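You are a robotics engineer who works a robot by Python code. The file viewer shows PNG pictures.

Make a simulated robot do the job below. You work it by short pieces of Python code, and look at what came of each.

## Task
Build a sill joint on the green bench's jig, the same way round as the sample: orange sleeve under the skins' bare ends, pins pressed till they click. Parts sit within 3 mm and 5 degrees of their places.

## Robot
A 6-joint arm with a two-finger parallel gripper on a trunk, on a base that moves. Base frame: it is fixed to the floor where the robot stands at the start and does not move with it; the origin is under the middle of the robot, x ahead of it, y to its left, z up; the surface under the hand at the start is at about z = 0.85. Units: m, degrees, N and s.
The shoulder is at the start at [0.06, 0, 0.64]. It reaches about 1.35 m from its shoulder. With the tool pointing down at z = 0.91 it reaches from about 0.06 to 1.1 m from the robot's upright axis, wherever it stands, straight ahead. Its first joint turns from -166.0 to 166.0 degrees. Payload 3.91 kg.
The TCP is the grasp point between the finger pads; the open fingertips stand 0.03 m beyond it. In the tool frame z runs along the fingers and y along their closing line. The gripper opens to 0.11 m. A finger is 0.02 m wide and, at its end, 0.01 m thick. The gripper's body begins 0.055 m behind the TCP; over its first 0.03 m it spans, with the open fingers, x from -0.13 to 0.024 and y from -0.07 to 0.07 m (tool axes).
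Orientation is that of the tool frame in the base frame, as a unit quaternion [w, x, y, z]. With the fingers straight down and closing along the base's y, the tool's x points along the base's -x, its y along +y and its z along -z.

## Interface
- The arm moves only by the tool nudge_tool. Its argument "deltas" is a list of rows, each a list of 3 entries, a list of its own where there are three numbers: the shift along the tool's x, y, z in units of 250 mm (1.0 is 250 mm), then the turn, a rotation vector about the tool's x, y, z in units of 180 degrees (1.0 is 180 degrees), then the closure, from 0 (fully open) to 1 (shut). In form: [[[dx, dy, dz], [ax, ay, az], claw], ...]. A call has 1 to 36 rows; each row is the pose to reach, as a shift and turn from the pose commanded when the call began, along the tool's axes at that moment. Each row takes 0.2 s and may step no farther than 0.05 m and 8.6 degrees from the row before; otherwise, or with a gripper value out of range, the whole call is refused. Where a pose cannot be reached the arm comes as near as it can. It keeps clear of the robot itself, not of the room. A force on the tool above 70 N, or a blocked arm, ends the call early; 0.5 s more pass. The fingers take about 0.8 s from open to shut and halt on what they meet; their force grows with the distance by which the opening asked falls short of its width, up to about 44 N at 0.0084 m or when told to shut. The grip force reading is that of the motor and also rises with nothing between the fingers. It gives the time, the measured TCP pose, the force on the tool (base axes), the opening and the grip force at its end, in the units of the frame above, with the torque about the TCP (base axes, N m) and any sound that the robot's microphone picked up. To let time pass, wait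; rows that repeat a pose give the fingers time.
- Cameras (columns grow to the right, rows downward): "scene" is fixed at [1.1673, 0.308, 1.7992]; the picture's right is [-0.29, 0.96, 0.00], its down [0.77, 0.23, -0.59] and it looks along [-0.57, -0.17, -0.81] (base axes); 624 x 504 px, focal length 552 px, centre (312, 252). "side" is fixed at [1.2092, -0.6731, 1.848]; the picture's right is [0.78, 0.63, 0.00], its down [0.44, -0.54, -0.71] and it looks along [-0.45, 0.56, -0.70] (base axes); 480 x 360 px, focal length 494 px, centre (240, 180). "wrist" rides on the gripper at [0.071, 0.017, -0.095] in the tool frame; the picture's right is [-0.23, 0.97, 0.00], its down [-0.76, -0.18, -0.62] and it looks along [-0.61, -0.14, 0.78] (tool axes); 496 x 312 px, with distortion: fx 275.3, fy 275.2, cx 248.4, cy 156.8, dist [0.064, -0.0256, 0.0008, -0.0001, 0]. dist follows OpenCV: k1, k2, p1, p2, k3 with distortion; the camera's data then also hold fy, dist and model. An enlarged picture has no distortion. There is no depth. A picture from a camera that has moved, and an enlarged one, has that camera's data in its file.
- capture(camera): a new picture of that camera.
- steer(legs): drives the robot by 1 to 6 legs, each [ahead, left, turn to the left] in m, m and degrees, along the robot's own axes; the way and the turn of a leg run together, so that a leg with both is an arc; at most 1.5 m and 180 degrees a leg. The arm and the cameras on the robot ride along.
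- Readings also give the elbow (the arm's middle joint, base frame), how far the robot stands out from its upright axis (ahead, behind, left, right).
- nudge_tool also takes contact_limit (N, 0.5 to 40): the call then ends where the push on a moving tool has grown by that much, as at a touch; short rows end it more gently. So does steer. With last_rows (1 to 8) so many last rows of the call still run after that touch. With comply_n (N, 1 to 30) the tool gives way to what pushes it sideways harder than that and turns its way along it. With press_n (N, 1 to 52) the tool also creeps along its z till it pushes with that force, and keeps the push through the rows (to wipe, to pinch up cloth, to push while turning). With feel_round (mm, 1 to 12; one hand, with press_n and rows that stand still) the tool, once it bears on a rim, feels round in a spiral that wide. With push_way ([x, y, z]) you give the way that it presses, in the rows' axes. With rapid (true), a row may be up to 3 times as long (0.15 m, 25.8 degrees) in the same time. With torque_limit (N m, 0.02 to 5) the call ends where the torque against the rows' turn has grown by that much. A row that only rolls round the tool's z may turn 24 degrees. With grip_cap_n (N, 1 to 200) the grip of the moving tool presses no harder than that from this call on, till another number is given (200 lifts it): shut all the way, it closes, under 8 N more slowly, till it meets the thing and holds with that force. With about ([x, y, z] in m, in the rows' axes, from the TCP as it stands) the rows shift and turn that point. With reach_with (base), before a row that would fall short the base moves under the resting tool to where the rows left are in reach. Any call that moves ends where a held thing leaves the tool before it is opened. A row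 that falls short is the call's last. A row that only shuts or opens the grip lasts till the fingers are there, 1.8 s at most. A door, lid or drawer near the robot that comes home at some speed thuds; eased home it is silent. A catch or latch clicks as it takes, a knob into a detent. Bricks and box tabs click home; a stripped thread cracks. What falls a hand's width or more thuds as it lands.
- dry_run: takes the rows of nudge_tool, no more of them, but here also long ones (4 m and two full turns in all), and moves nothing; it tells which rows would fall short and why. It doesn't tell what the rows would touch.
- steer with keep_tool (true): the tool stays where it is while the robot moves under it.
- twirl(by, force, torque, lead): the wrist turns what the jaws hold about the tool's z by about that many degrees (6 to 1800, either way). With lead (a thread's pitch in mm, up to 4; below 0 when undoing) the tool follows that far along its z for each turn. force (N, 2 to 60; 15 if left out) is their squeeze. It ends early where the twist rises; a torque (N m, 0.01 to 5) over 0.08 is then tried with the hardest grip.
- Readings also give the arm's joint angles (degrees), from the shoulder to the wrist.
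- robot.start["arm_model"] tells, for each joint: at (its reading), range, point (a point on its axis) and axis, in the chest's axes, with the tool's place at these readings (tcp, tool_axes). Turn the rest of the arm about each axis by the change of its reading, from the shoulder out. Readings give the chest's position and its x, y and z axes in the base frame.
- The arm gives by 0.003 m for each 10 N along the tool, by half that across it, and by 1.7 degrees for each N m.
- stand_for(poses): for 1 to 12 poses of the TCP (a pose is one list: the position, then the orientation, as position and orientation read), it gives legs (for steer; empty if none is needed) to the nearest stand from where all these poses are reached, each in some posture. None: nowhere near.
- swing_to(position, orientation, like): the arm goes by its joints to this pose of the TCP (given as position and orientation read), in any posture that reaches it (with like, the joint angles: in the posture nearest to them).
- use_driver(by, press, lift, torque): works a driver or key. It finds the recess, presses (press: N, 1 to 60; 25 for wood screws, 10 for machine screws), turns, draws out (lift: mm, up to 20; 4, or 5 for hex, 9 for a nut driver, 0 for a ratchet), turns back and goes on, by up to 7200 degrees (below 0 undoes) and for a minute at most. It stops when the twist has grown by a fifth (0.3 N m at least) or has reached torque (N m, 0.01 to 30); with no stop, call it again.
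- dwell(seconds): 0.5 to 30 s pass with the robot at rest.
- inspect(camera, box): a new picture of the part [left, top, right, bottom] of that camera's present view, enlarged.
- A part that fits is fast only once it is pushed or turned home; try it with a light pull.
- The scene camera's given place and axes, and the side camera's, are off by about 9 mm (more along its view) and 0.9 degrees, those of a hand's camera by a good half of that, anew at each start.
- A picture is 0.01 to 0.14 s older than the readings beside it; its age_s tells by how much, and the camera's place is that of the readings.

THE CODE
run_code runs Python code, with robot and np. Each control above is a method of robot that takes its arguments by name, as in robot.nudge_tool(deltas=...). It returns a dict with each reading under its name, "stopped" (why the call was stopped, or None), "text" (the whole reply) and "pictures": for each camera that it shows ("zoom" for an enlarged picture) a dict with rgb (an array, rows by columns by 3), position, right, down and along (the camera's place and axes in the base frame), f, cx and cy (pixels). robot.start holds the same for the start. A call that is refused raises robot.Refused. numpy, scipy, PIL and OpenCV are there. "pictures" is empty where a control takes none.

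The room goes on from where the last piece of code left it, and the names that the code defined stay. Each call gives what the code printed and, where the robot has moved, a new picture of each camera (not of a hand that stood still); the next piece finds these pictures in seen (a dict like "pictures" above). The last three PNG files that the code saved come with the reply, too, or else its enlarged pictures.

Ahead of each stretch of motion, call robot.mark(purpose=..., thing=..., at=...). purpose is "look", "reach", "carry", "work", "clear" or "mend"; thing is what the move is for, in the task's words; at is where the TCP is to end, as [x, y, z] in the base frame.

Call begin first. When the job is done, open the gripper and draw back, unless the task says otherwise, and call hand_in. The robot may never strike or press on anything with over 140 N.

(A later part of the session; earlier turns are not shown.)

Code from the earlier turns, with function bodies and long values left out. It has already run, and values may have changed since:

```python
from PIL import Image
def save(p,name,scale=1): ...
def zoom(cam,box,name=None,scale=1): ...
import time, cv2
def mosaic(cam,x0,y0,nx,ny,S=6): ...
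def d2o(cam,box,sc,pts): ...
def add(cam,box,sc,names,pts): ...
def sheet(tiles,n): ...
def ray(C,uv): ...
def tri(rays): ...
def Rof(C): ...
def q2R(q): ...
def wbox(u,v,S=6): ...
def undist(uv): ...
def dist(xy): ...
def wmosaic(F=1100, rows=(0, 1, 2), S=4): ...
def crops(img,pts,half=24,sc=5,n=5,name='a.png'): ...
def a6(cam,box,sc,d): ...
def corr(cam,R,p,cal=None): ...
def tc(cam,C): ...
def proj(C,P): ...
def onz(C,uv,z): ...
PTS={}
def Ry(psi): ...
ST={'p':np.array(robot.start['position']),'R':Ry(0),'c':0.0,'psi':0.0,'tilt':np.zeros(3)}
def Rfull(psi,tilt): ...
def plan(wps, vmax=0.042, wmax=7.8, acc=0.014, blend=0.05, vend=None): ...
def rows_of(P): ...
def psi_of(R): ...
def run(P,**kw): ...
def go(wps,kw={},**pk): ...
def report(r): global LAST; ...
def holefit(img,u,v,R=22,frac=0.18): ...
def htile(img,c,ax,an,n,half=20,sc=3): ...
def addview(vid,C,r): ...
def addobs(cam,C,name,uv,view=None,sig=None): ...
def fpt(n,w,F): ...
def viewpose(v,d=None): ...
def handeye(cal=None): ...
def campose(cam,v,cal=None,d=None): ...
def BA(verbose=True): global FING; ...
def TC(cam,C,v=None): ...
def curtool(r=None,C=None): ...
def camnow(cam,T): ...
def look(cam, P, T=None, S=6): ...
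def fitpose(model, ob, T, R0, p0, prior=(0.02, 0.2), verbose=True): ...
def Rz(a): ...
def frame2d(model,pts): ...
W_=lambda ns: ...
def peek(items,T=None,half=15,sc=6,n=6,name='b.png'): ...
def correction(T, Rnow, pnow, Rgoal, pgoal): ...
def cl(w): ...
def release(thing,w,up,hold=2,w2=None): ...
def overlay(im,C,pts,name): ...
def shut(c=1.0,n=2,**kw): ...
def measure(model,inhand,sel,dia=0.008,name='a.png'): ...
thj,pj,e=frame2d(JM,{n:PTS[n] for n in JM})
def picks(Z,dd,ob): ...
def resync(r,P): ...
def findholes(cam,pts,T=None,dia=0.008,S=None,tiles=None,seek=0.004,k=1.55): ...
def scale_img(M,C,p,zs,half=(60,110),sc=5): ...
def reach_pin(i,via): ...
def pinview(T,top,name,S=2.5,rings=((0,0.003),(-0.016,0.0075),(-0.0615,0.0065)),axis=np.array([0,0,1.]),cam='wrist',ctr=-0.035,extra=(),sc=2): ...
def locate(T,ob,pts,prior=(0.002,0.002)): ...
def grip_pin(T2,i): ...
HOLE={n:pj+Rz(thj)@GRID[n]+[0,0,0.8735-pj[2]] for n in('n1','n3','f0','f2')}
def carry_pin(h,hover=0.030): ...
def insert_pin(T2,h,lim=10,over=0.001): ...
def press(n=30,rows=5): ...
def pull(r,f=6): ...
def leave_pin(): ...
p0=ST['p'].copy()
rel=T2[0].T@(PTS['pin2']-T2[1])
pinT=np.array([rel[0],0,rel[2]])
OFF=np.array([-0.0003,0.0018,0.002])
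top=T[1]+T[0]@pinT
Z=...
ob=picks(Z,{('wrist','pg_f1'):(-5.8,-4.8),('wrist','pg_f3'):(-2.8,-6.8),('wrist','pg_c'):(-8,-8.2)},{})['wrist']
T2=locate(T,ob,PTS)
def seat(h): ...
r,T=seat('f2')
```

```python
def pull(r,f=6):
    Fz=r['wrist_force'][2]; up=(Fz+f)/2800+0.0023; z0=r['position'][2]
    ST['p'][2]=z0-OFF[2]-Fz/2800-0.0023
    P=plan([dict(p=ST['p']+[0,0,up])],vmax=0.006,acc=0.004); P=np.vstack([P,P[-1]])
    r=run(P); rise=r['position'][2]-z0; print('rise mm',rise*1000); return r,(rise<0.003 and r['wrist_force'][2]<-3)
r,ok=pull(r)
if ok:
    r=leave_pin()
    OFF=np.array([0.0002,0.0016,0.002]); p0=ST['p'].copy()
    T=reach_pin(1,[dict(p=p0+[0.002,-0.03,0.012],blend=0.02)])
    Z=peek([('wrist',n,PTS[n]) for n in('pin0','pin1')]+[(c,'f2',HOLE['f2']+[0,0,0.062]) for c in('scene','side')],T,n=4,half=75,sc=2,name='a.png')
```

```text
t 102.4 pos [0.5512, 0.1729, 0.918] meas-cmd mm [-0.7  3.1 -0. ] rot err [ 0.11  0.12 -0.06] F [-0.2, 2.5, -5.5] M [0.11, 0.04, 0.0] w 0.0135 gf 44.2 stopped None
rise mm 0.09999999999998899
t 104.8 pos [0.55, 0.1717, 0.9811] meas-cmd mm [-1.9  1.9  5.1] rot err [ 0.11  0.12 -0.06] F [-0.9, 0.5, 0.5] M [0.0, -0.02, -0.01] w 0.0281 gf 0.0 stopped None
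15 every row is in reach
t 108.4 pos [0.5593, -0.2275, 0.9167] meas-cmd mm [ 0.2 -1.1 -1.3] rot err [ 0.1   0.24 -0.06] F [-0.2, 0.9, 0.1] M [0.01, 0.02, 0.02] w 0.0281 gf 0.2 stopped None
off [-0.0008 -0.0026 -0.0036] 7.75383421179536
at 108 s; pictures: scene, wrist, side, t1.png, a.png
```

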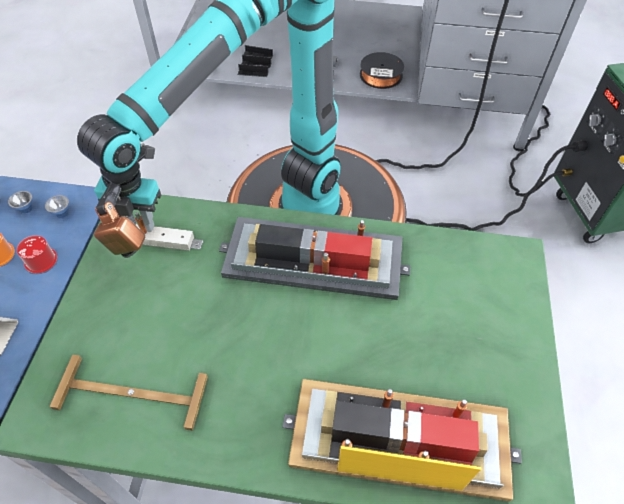

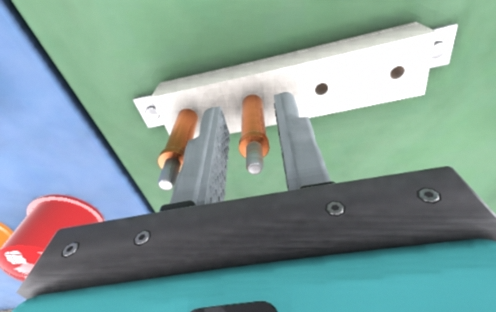

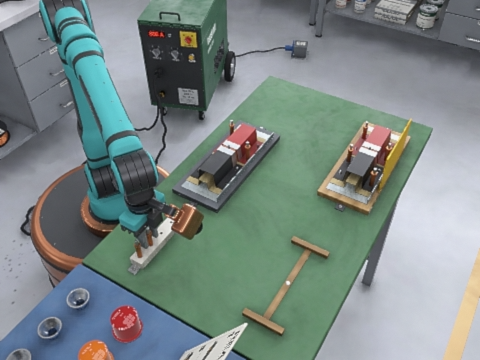

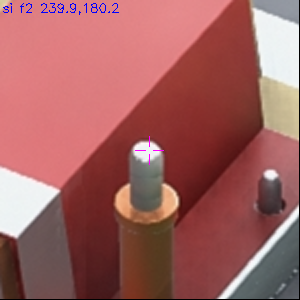

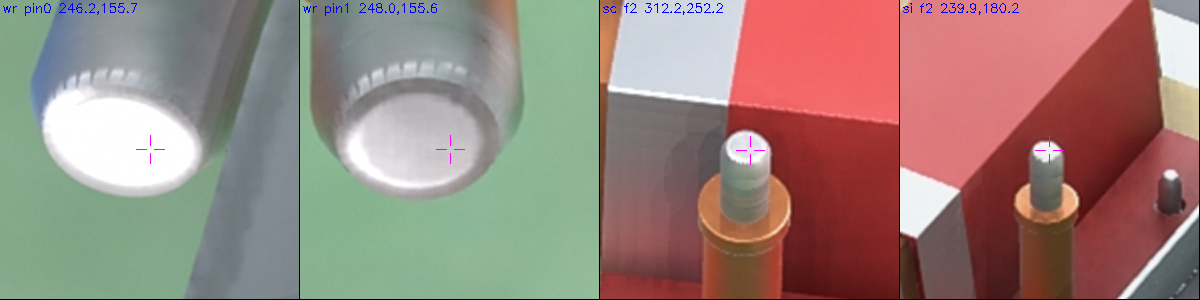

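```python
ob=picks(Z,{('wrist','pin0'):(-14.5,-3),('wrist','pin1'):(-16.5,-3)},{})['wrist']
T2=locate(T,ob,PTS,prior=(0.001,0.001)); rel=T2[0].T@(PTS['pin1']-T2[1]); print(rel)
r=grip_pin(T2,1); pinT=np.array([rel[0],0,rel[2]])
assert 0.012<r['grip_width']<0.016
OFF=np.array([0.0003,0.0024,0.000])
T=carry_pin('n1')
top=T[1]+T[0]@pinT
Z=peek([('wrist',n,PTS[n]) for n in('pg_n0','pg_n2','pg_c')]+[('wrist','hole',HOLE['n1']),('wrist','nose',top+T[0][:,2]*0.075),('wrist','top',top)],T,n=3,half=50,sc=4,name='a.png')
```

```text
locate [0.1 1.2 0.3] [-0.  0. -0.] [-0.1  0.   0.2  0. ]
[-0.0008  0.0014 -0.0168]
t 109.2 pos [0.5589, -0.2256, 0.9162] meas-cmd mm [ 0.  -0.5 -1.8] rot err [-0.02  0.23 -0.06] F [0.1, -2.4, 0.6] M [-0.11, -0.03, -0.03] w 0.0133 gf 43.9 stopped None
{'mean force': [0.59, -1.56, 0.76]}
16 every row is in reach
t 112.9 pos [0.4675, 0.1003, 0.9479] meas-cmd mm [-0.1  1.1 -0.3] rot err [ 0.1   0.24 -0.06] F [-0.1, 0.7, -0.6] M [-0.01, 0.05, -0.01] w 0.0133 gf 44.2 stopped None
off [-0.0008 -0.0009  0.001 ]
at 113 s; pictures: scene, wrist, side, t1.png, a.png
```

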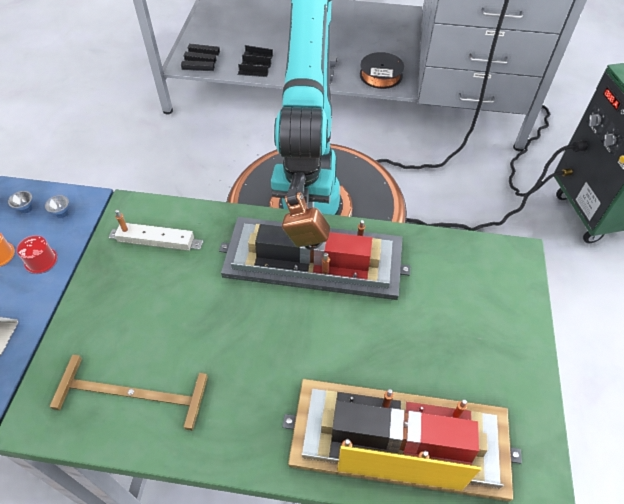

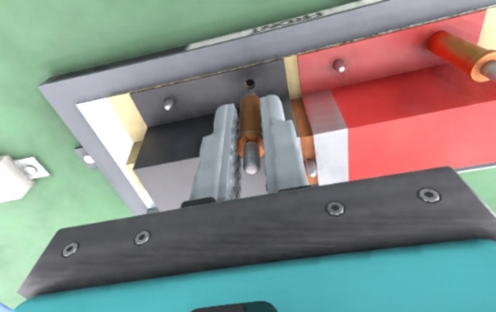

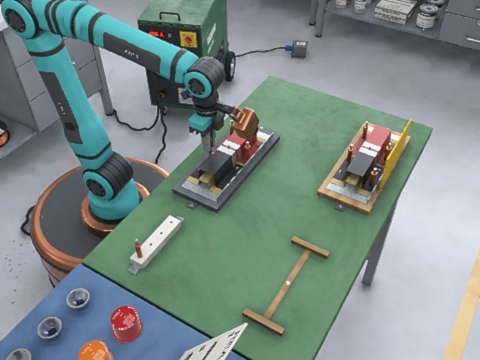

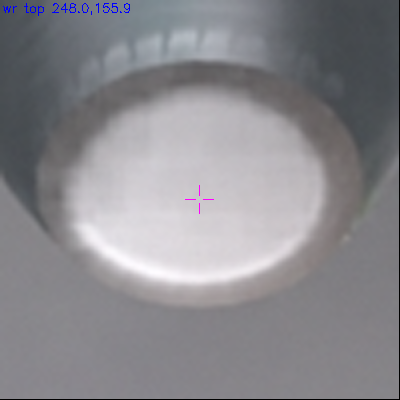

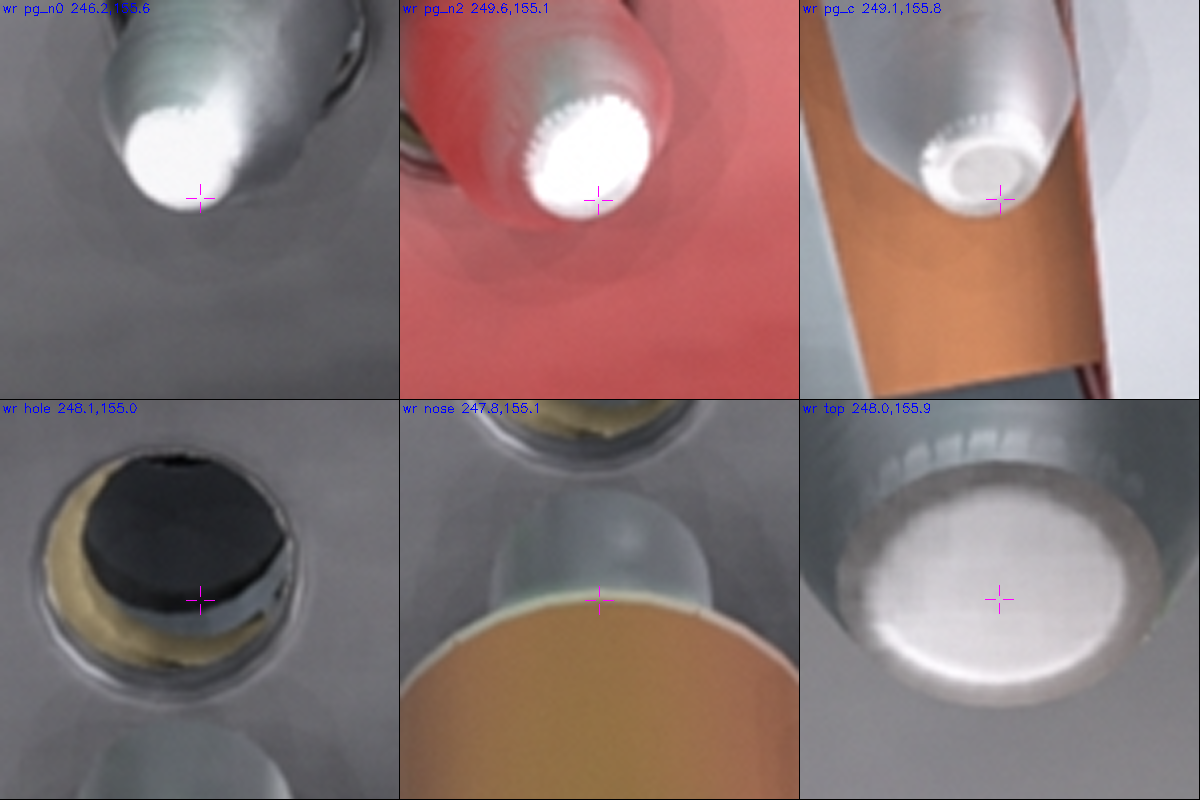

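```python
ob=picks(Z,{('wrist','pg_n0'):(-5.5,-8.5),('wrist','pg_n2'):(-1.8,-8.2),('wrist','pg_c'):(-4.2,-6.5)},{})['wrist']
T2=locate(T,ob,PTS)
noseT=pinT+[0.0005,0.0001,0.0615+0.014]
robot.mark(purpose='work',thing='pin',at=[float(HOLE['n1'][0]),float(HOLE['n1'][1]),0.918])
r,T=seat('n1')
```

```text
locate [1.  0.4 0. ] [-0.04 -0.01  0.05] [-0.   0.3 -0.3 -0.1  0.3 -0.1]
nose [0.4681 0.1015 0.8905] to go [ 0.0005  0.0002 -0.017 ] base above flange 0.030970649016406115
t 115.6 pos [0.4685, 0.101, 0.9225] meas-cmd mm [0.4 1.6 5.3] rot err [ 0.1   0.24 -0.06] F [0.4, 0.4, -1.1] M [0.07, -0.03, -0.02] w 0.0133 gf 44.1 stopped stopped in row 10: the force on the tool changed by as much as was asked; the commanded pose now lies on the row's line, as far along as the tool got
{'stopped in row 10': "the force on the tool changed by as much as was asked; the commanded pose now lies on the row's line, as far along as the tool got"}
t: 115.6

base above flange (mm) 5.009307695618581
t 117.0 pos [0.468, 0.0997, 0.9143] meas-cmd mm [-0.1  0.3 -8.5] rot err [ 0.11  0.12 -0.06] F [0.6, 1.1, 22.0] M [0.0, 0.01, 0.03] w 0.0133 gf 43.1 stopped None
{'mean force': [0.26, 0.55, 15.95], 'heard': 'snap'}
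['mean force: [0.26, 0.55, 15.95]', 'heard: snap']
base above flange (mm) -2.987189920305666
at 117 s; pictures: scene, wrist, side, a.png
```

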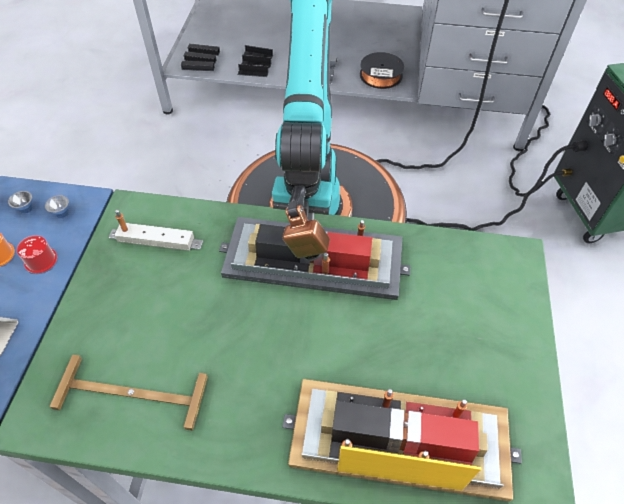

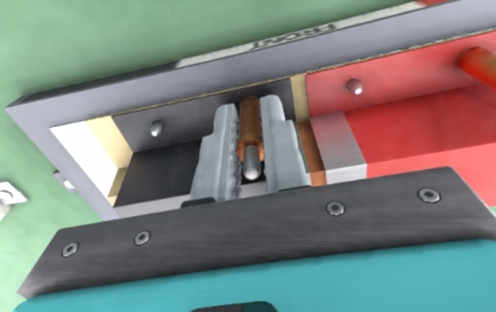

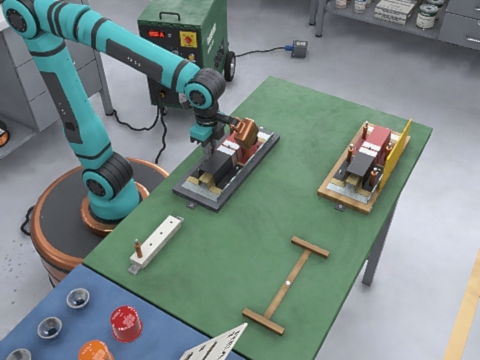

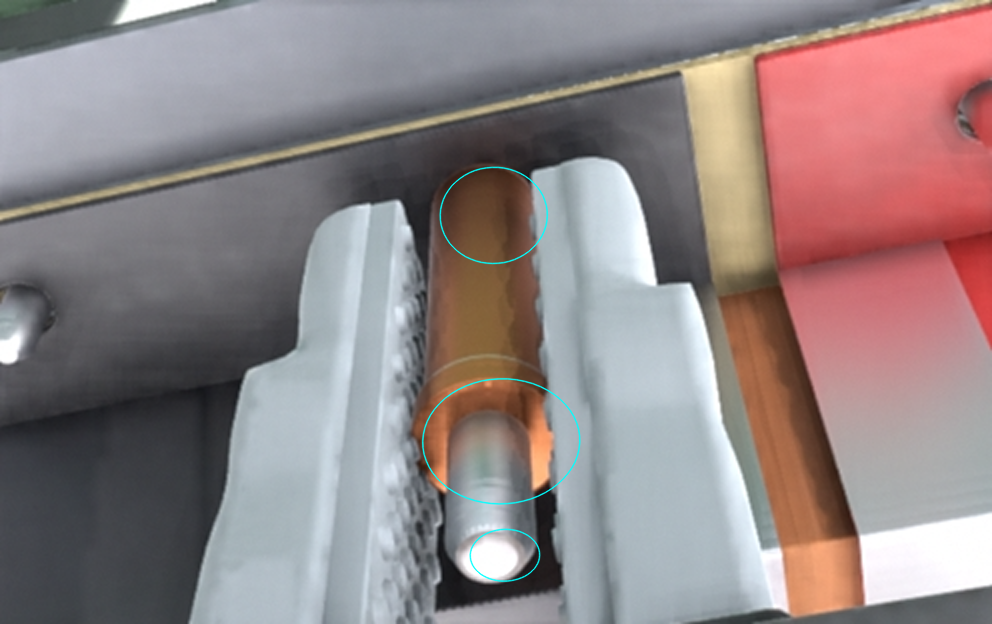

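```python
r,ok=pull(r)
if ok:
    r=release('pin',0.028,0.062); ST['p'][2]=r['position'][2]-0.003
    OFF=np.array([0.0001,0.0006,0.001]); p0=ST['p'].copy()
    T=reach_pin(0,[dict(p=p0+[0.008,-0.03,0.012],blend=0.02)])
    Z=peek([('wrist','pin0',PTS['pin0'])]+[(c,'n1',HOLE['n1']+[0,0,0.062]) for c in('scene','side')],T,n=3,half=75,sc=2,name='a.png')
    z=pinview(T,PTS['pin0'],'b.png')
```

```text
t 118.0 pos [0.4681, 0.0997, 0.9147] meas-cmd mm [ 0.   0.3 -1.7] rot err [-0.02  0.23 -0.06] F [0.4, 0.1, -7.9] M [-0.02, -0.03, -0.02] w 0.0133 gf 44.2 stopped None
rise mm 0.39999999999995595
t 120.4 pos [0.469, 0.102, 0.9832] meas-cmd mm [0.9 2.6 4.8] rot err [0.11 0.12 0.05] F [-0.3, -0.4, 1.0] M [0.0, 0.0, 0.0] w 0.0281 gf 0.0 stopped None
15 every row is in reach
t 124.5 pos [0.5658, -0.2659, 0.9187] meas-cmd mm [ 1.1  1.1 -0.3] rot err [0.21 0.24 0.05] F [-0.4, -0.1, -0.1] M [-0.07, -0.01, 0.01] w 0.0281 gf 0.2 stopped None
off [ 0.0004  0.0005 -0.001 ] 7.726615827119689
at 124 s; pictures: scene, wrist, side, t1.png, a.png, b.png
```

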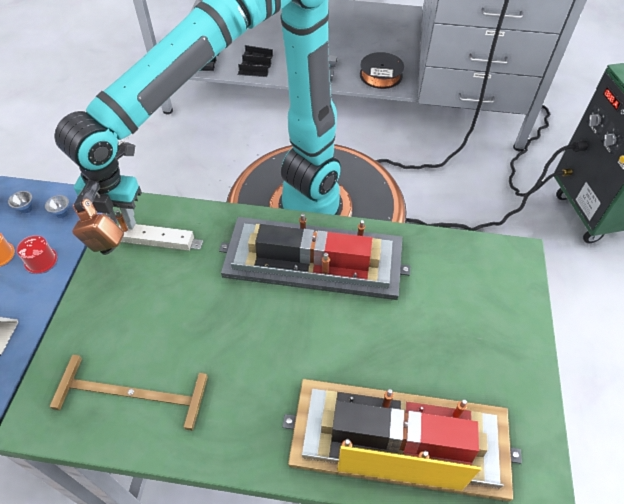

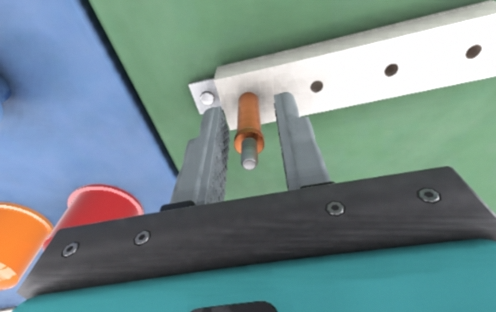

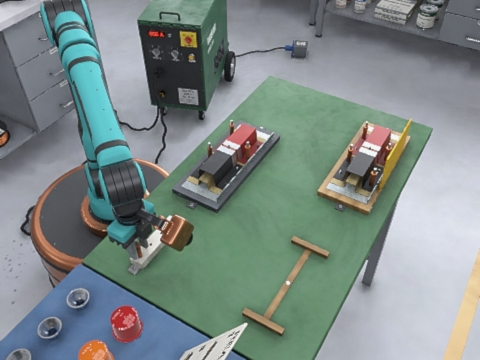

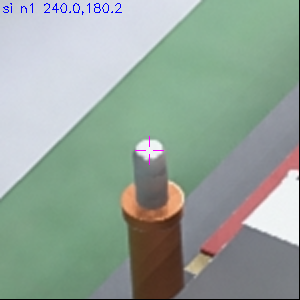

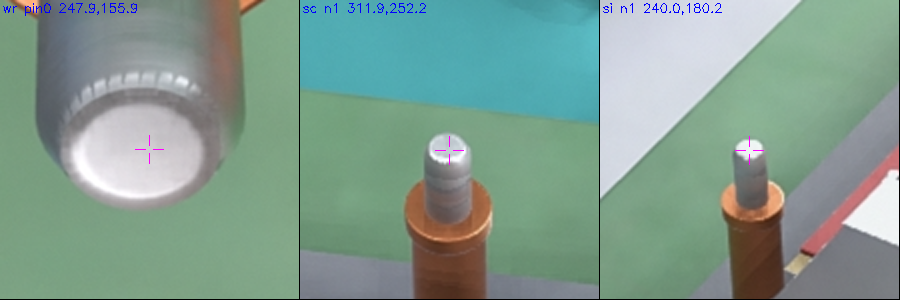

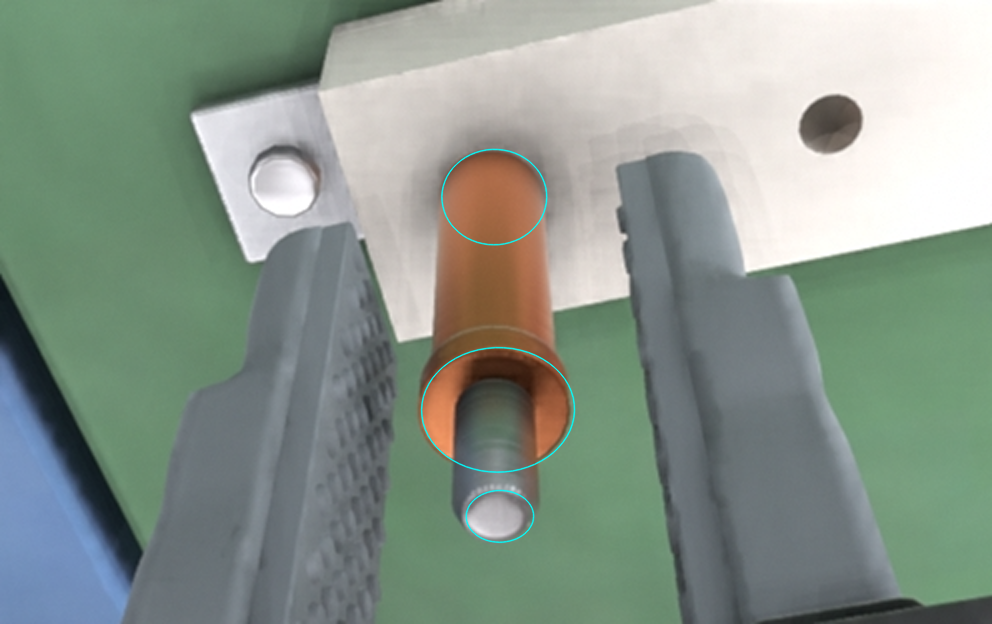

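```python
ob=picks(Z,{('wrist','pin0'):(-4.5,1)},{})['wrist']
T2=locate(T,ob,PTS,prior=(0.001,0.001)); rel=T2[0].T@(PTS['pin0']-T2[1]); print(rel)
r=grip_pin(T2,0); pinT=np.array([rel[0],0,rel[2]])
assert 0.012<r['grip_width']<0.016
OFF=np.array([0.0008,0.0025,0.000])
T=carry_pin('f0')
top=T[1]+T[0]@pinT
Z=peek([('wrist',n,PTS[n]) for n in('pg_f1','pg_c','jb_0')]+[('wrist','hole',HOLE['f0']),('wrist','nose',top+T[0][:,2]*0.075),('side','nose',top+T[0][:,2]*0.0775)],T,n=3,half=50,sc=4,name='a.png')
```

```text
locate [-0.   0.3 -0. ] [-0. -0. -0.] [ 0. -0.]
[ 0.0006 -0.0007 -0.0146]
t 126.1 pos [0.5647, -0.2659, 0.9197] meas-cmd mm [-0.1  1.9  0.7] rot err [-0.24  0.1  -0.06] F [0.5, 0.4, 0.7] M [0.02, -0.03, -0.02] w 0.0136 gf 43.9 stopped None
{'mean force': [-0.07, 0.0, 0.25]}
15 every row is in reach
t 130.2 pos [0.5702, 0.0516, 0.9526] meas-cmd mm [ 2.6 -0.7  2.2] rot err [ 0.01 -0.11  0.05] F [1.3, 0.3, -0.2] M [0.01, 0.03, 0.04] w 0.0132 gf 44.1 stopped None
off [ 0.0012 -0.0024  0.0029]
at 130 s; pictures: scene, wrist, side, t1.png, a.png
```

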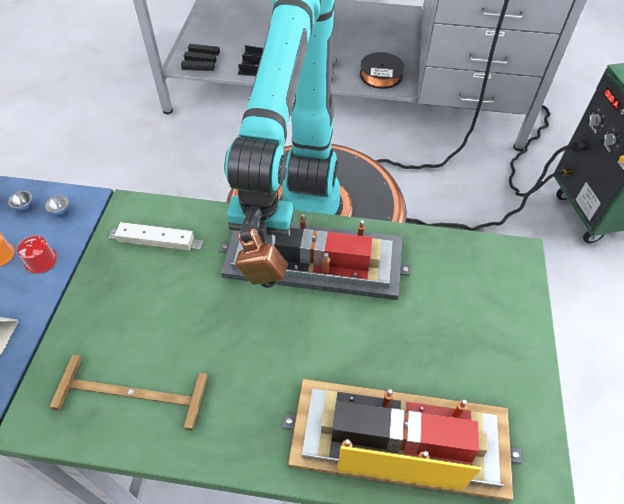

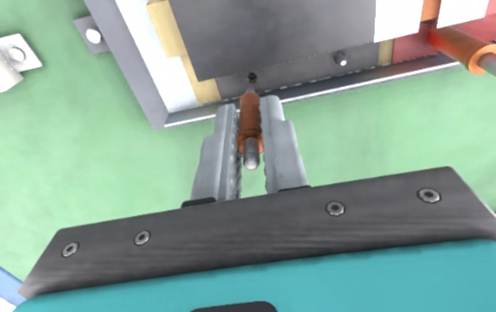

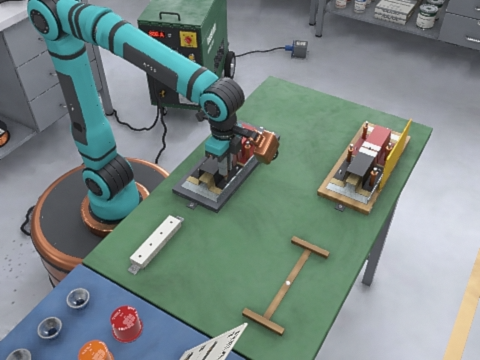

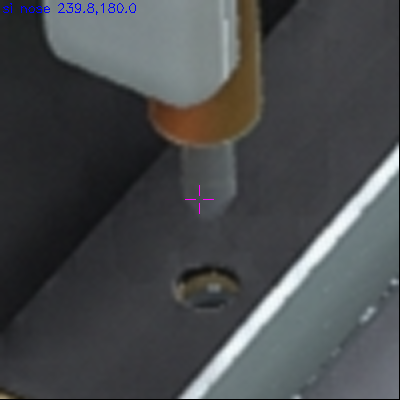

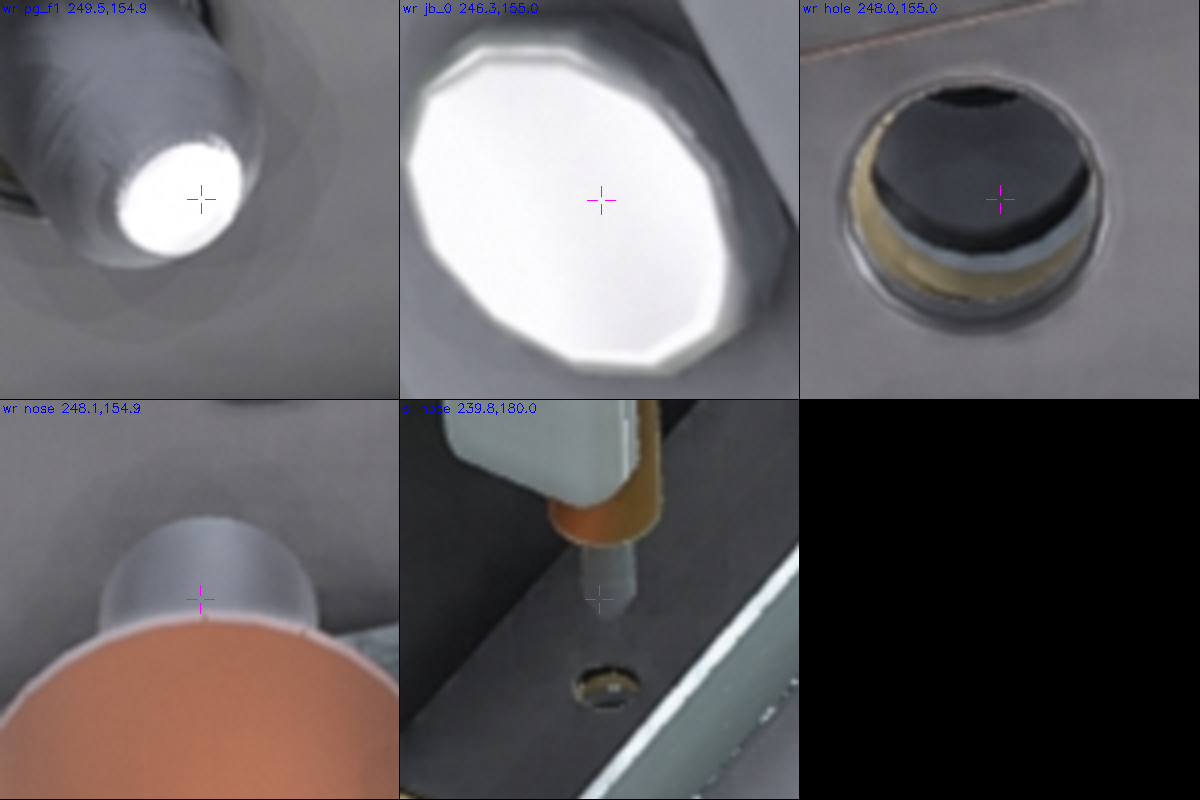

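```python
ob=picks(Z,{('wrist','pg_f1'):(-5,0.2),('wrist','jb_0'):(-8,2)},{})['wrist']
T2=locate(T,ob,PTS,prior=(0.001,0.001))
noseT=pinT+[-0.0002,0.0002,0.0615+0.014]
robot.mark(purpose='work',thing='pin',at=[float(HOLE['f0'][0]),float(HOLE['f0'][1]),0.920])
r,T=seat('f0')
```

```text
locate [ 0.1  0.7 -0.5] [ 0.01  0.   -0.02] [-0.1  0.4  0.2 -0.5]
nose [0.5693 0.0531 0.8919] to go [-0.0015  0.0016 -0.0184] base above flange 0.03239865739848091
t 132.7 pos [0.5665, 0.0528, 0.9257] meas-cmd mm [ 0.3 -1.   7.7] rot err [-0.11 -0.12  0.05] F [0.8, 0.7, -2.3] M [0.02, -0.04, 0.04] w 0.0122 gf 44.4 stopped stopped in row 10: the force on the tool changed by as much as was asked; the commanded pose now lies on the row's line, as far along as the tool got
{'stopped in row 10': "the force on the tool changed by as much as was asked; the commanded pose now lies on the row's line, as far along as the tool got"}
t: 132.7

base above flange (mm) 5.699940421563632
t 133.9 pos [0.5664, 0.053, 0.9217] meas-cmd mm [ 0.2 -0.8 -1.8] rot err [ 0.02 -0.23  0.05] F [-0.7, 0.4, 26.8] M [0.01, 0.14, -0.01] w 0.0122 gf 43.5 stopped None
{'mean force': [0.24, 0.18, 15.05], 'heard': 'snap'}
['mean force: [0.24, 0.18, 15.05]', 'heard: snap']
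base above flange (mm) 1.1648172816653979
at 134 s; pictures: scene, wrist, side, a.png
```

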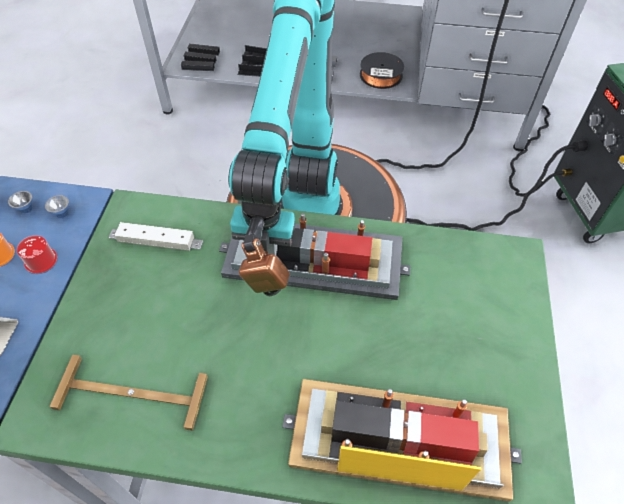

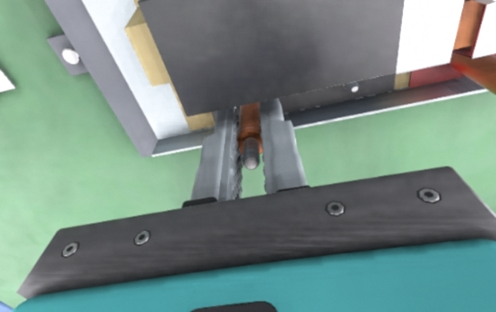

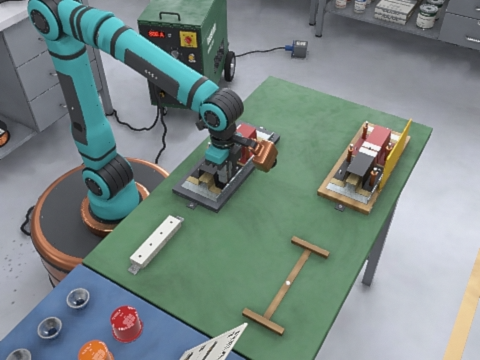

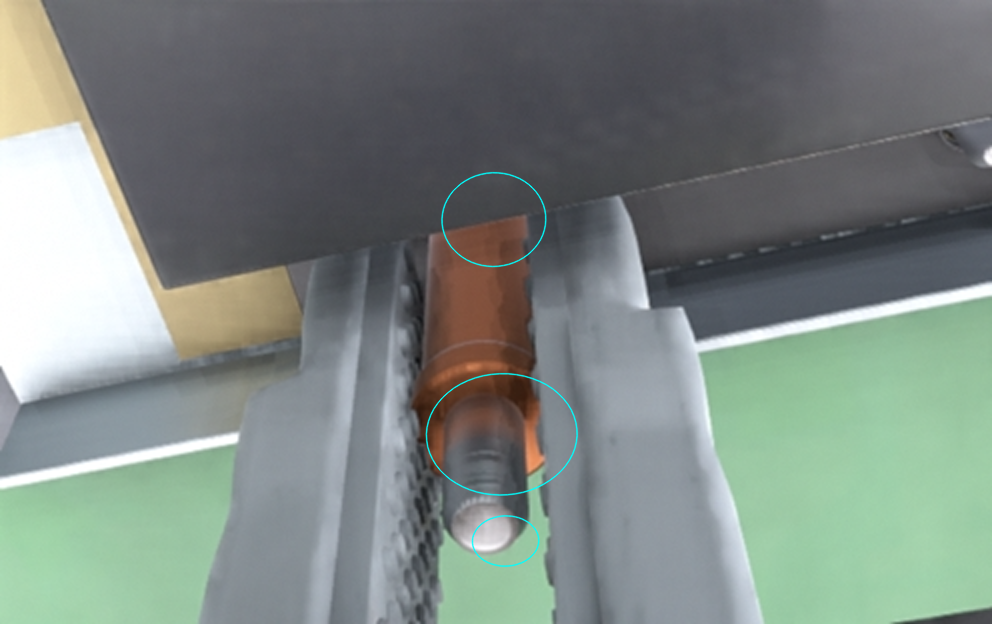

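```python
r,ok=pull(r,f=5)
if ok:
    p0=ST['p'].copy(); k=np.r_[ST['p'],ST['psi'],cl(0.03),ST['tilt']]; c0=ST['c']; ST['c']=cl(0.03)
    end=np.array([0.56,-0.16,1.10])
    P=plan([dict(p=p0+[0,0,0.11],c=cl(0.04),blend=0.05),dict(p=end,c=0.0)],acc=0.012); ST['c']=c0
    robot.mark(purpose='clear',thing='sill joint',at=[float(x) for x in end])
    r=run(np.vstack([k,k,P]))
    z=zoom('scene',[215,195,415,305],'a.png',1.6); z=zoom('side',[170,105,290,220],'b.png',2)
    Z=peek([(c,n,HOLE[n]+[0,0,0.062]) for c in('scene','side') for n in HOLE],None,n=4,half=20,sc=5,name='c.png')
```

```text
t 135.0 pos [0.5666, 0.0529, 0.9218] meas-cmd mm [ 0.4 -0.9 -1.7] rot err [ 0.02 -0.23  0.05] F [3.8, 1.2, -7.1] M [0.08, -0.12, 0.01] w 0.0122 gf 43.3 stopped None
rise mm 0.09999999999998899
t 139.7 pos [0.5592, -0.159, 1.0987] meas-cmd mm [-0.8  1.  -1.3] rot err [-0.02  0.23  0.05] F [0.0, -0.6, 0.5] M [0.02, -0.03, 0.02] w 0.11 gf 0.1 stopped None
at 140 s; pictures: scene, wrist, side, b.png, t1.png, c.png
```

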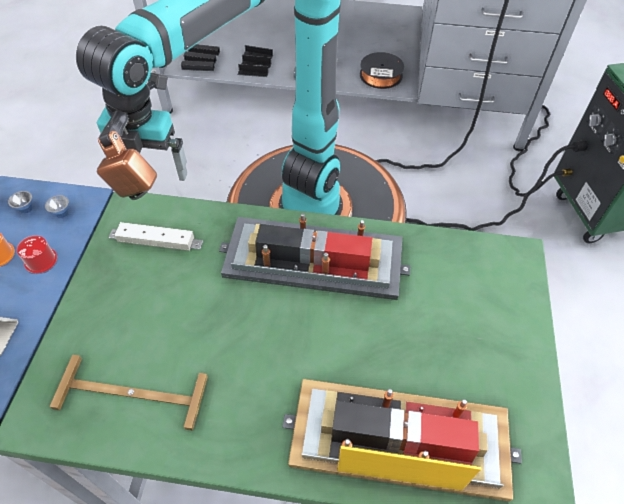

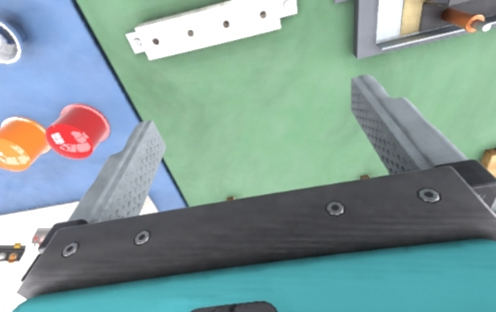

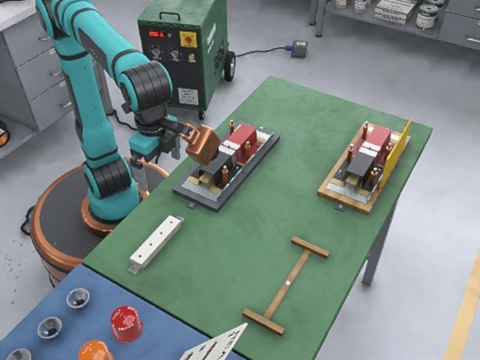

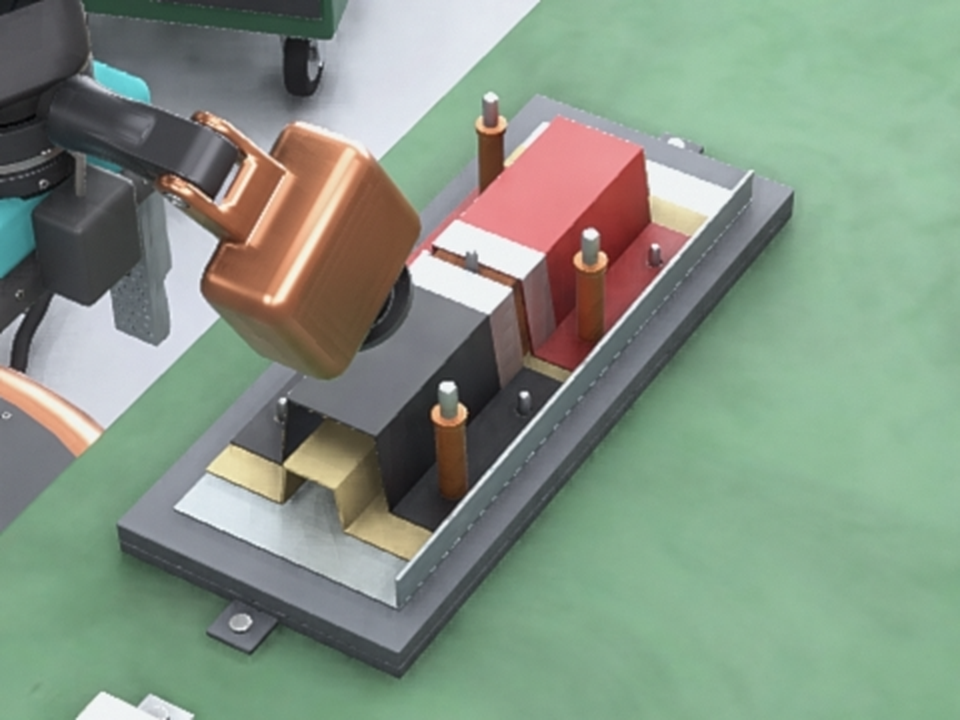

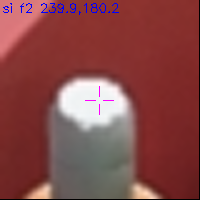

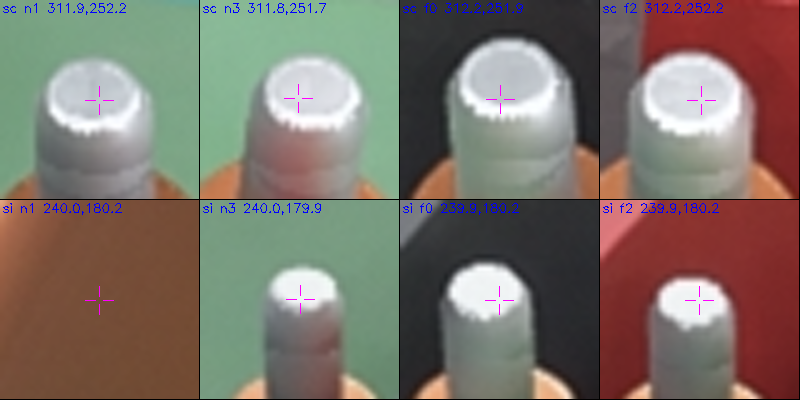

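```python
for n,(a,b) in {'n3':((2.9,-2.0),(0.8,-2.2)),'f0':((1.6,-5),(-2.8,-2.2)),'f2':((-2,-2.6),(-1.4,0))}.items():
    p,e=tri([ray(Z[('scene',n)][0],Z[('scene',n)][1]+a),ray(Z[('side',n)][0],Z[('side',n)][1]+b)]); print(n,((p-HOLE[n])*1000).round(1),round(e[0]*1000,2))
z=look('scene',pj+[0,0,0.03],None,S=3); im=cv2.resize(z['rgb'],None,fx=2.4,fy=2.4,interpolation=cv2.INTER_CUBIC)
def mark(P):
    u=proj(z,pj+Rz(thj)@np.array(P))*2.4; cv2.circle(im,(int(u[0]),int(u[1])),2,(255,0,255),-1)
for y in(-1,1):
    mark([-0.058,0.16*y,0.002]); mark([0.061,0.16*y,0.0197]); mark([-0.058,0.134*y,0.004]); mark([0.013,0.134*y,0.029]); mark([-0.013,0.134*y,0.029])
    for x in(-1,1): mark([0.0242*x,0.116*y,0.0501]); mark([0.0242*x,0.004*y,0.0501])
mark([0.021,0,0.0463]); mark([-0.021,0,0.0463])
Image.fromarray(im[250:950]).save('a.png')
```

```text
n3 [-0.3  0.8 62.9] 0.12
f0 [-1.7 -0.  62.5] 0.06
f2 [-0.3 -0.8 62.5] 0.12
at 140 s; pictures: a.png
```

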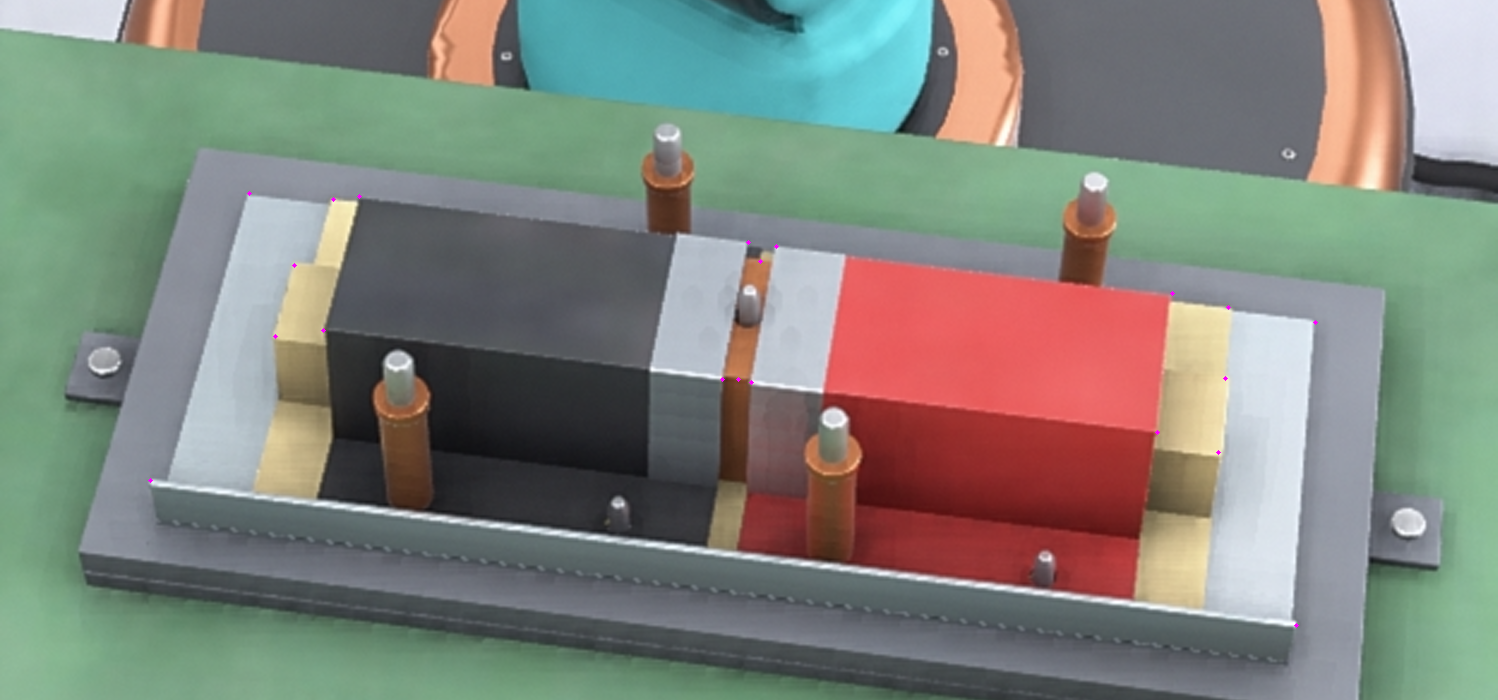

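Request:
hand_in()

```text
Handed in.
```

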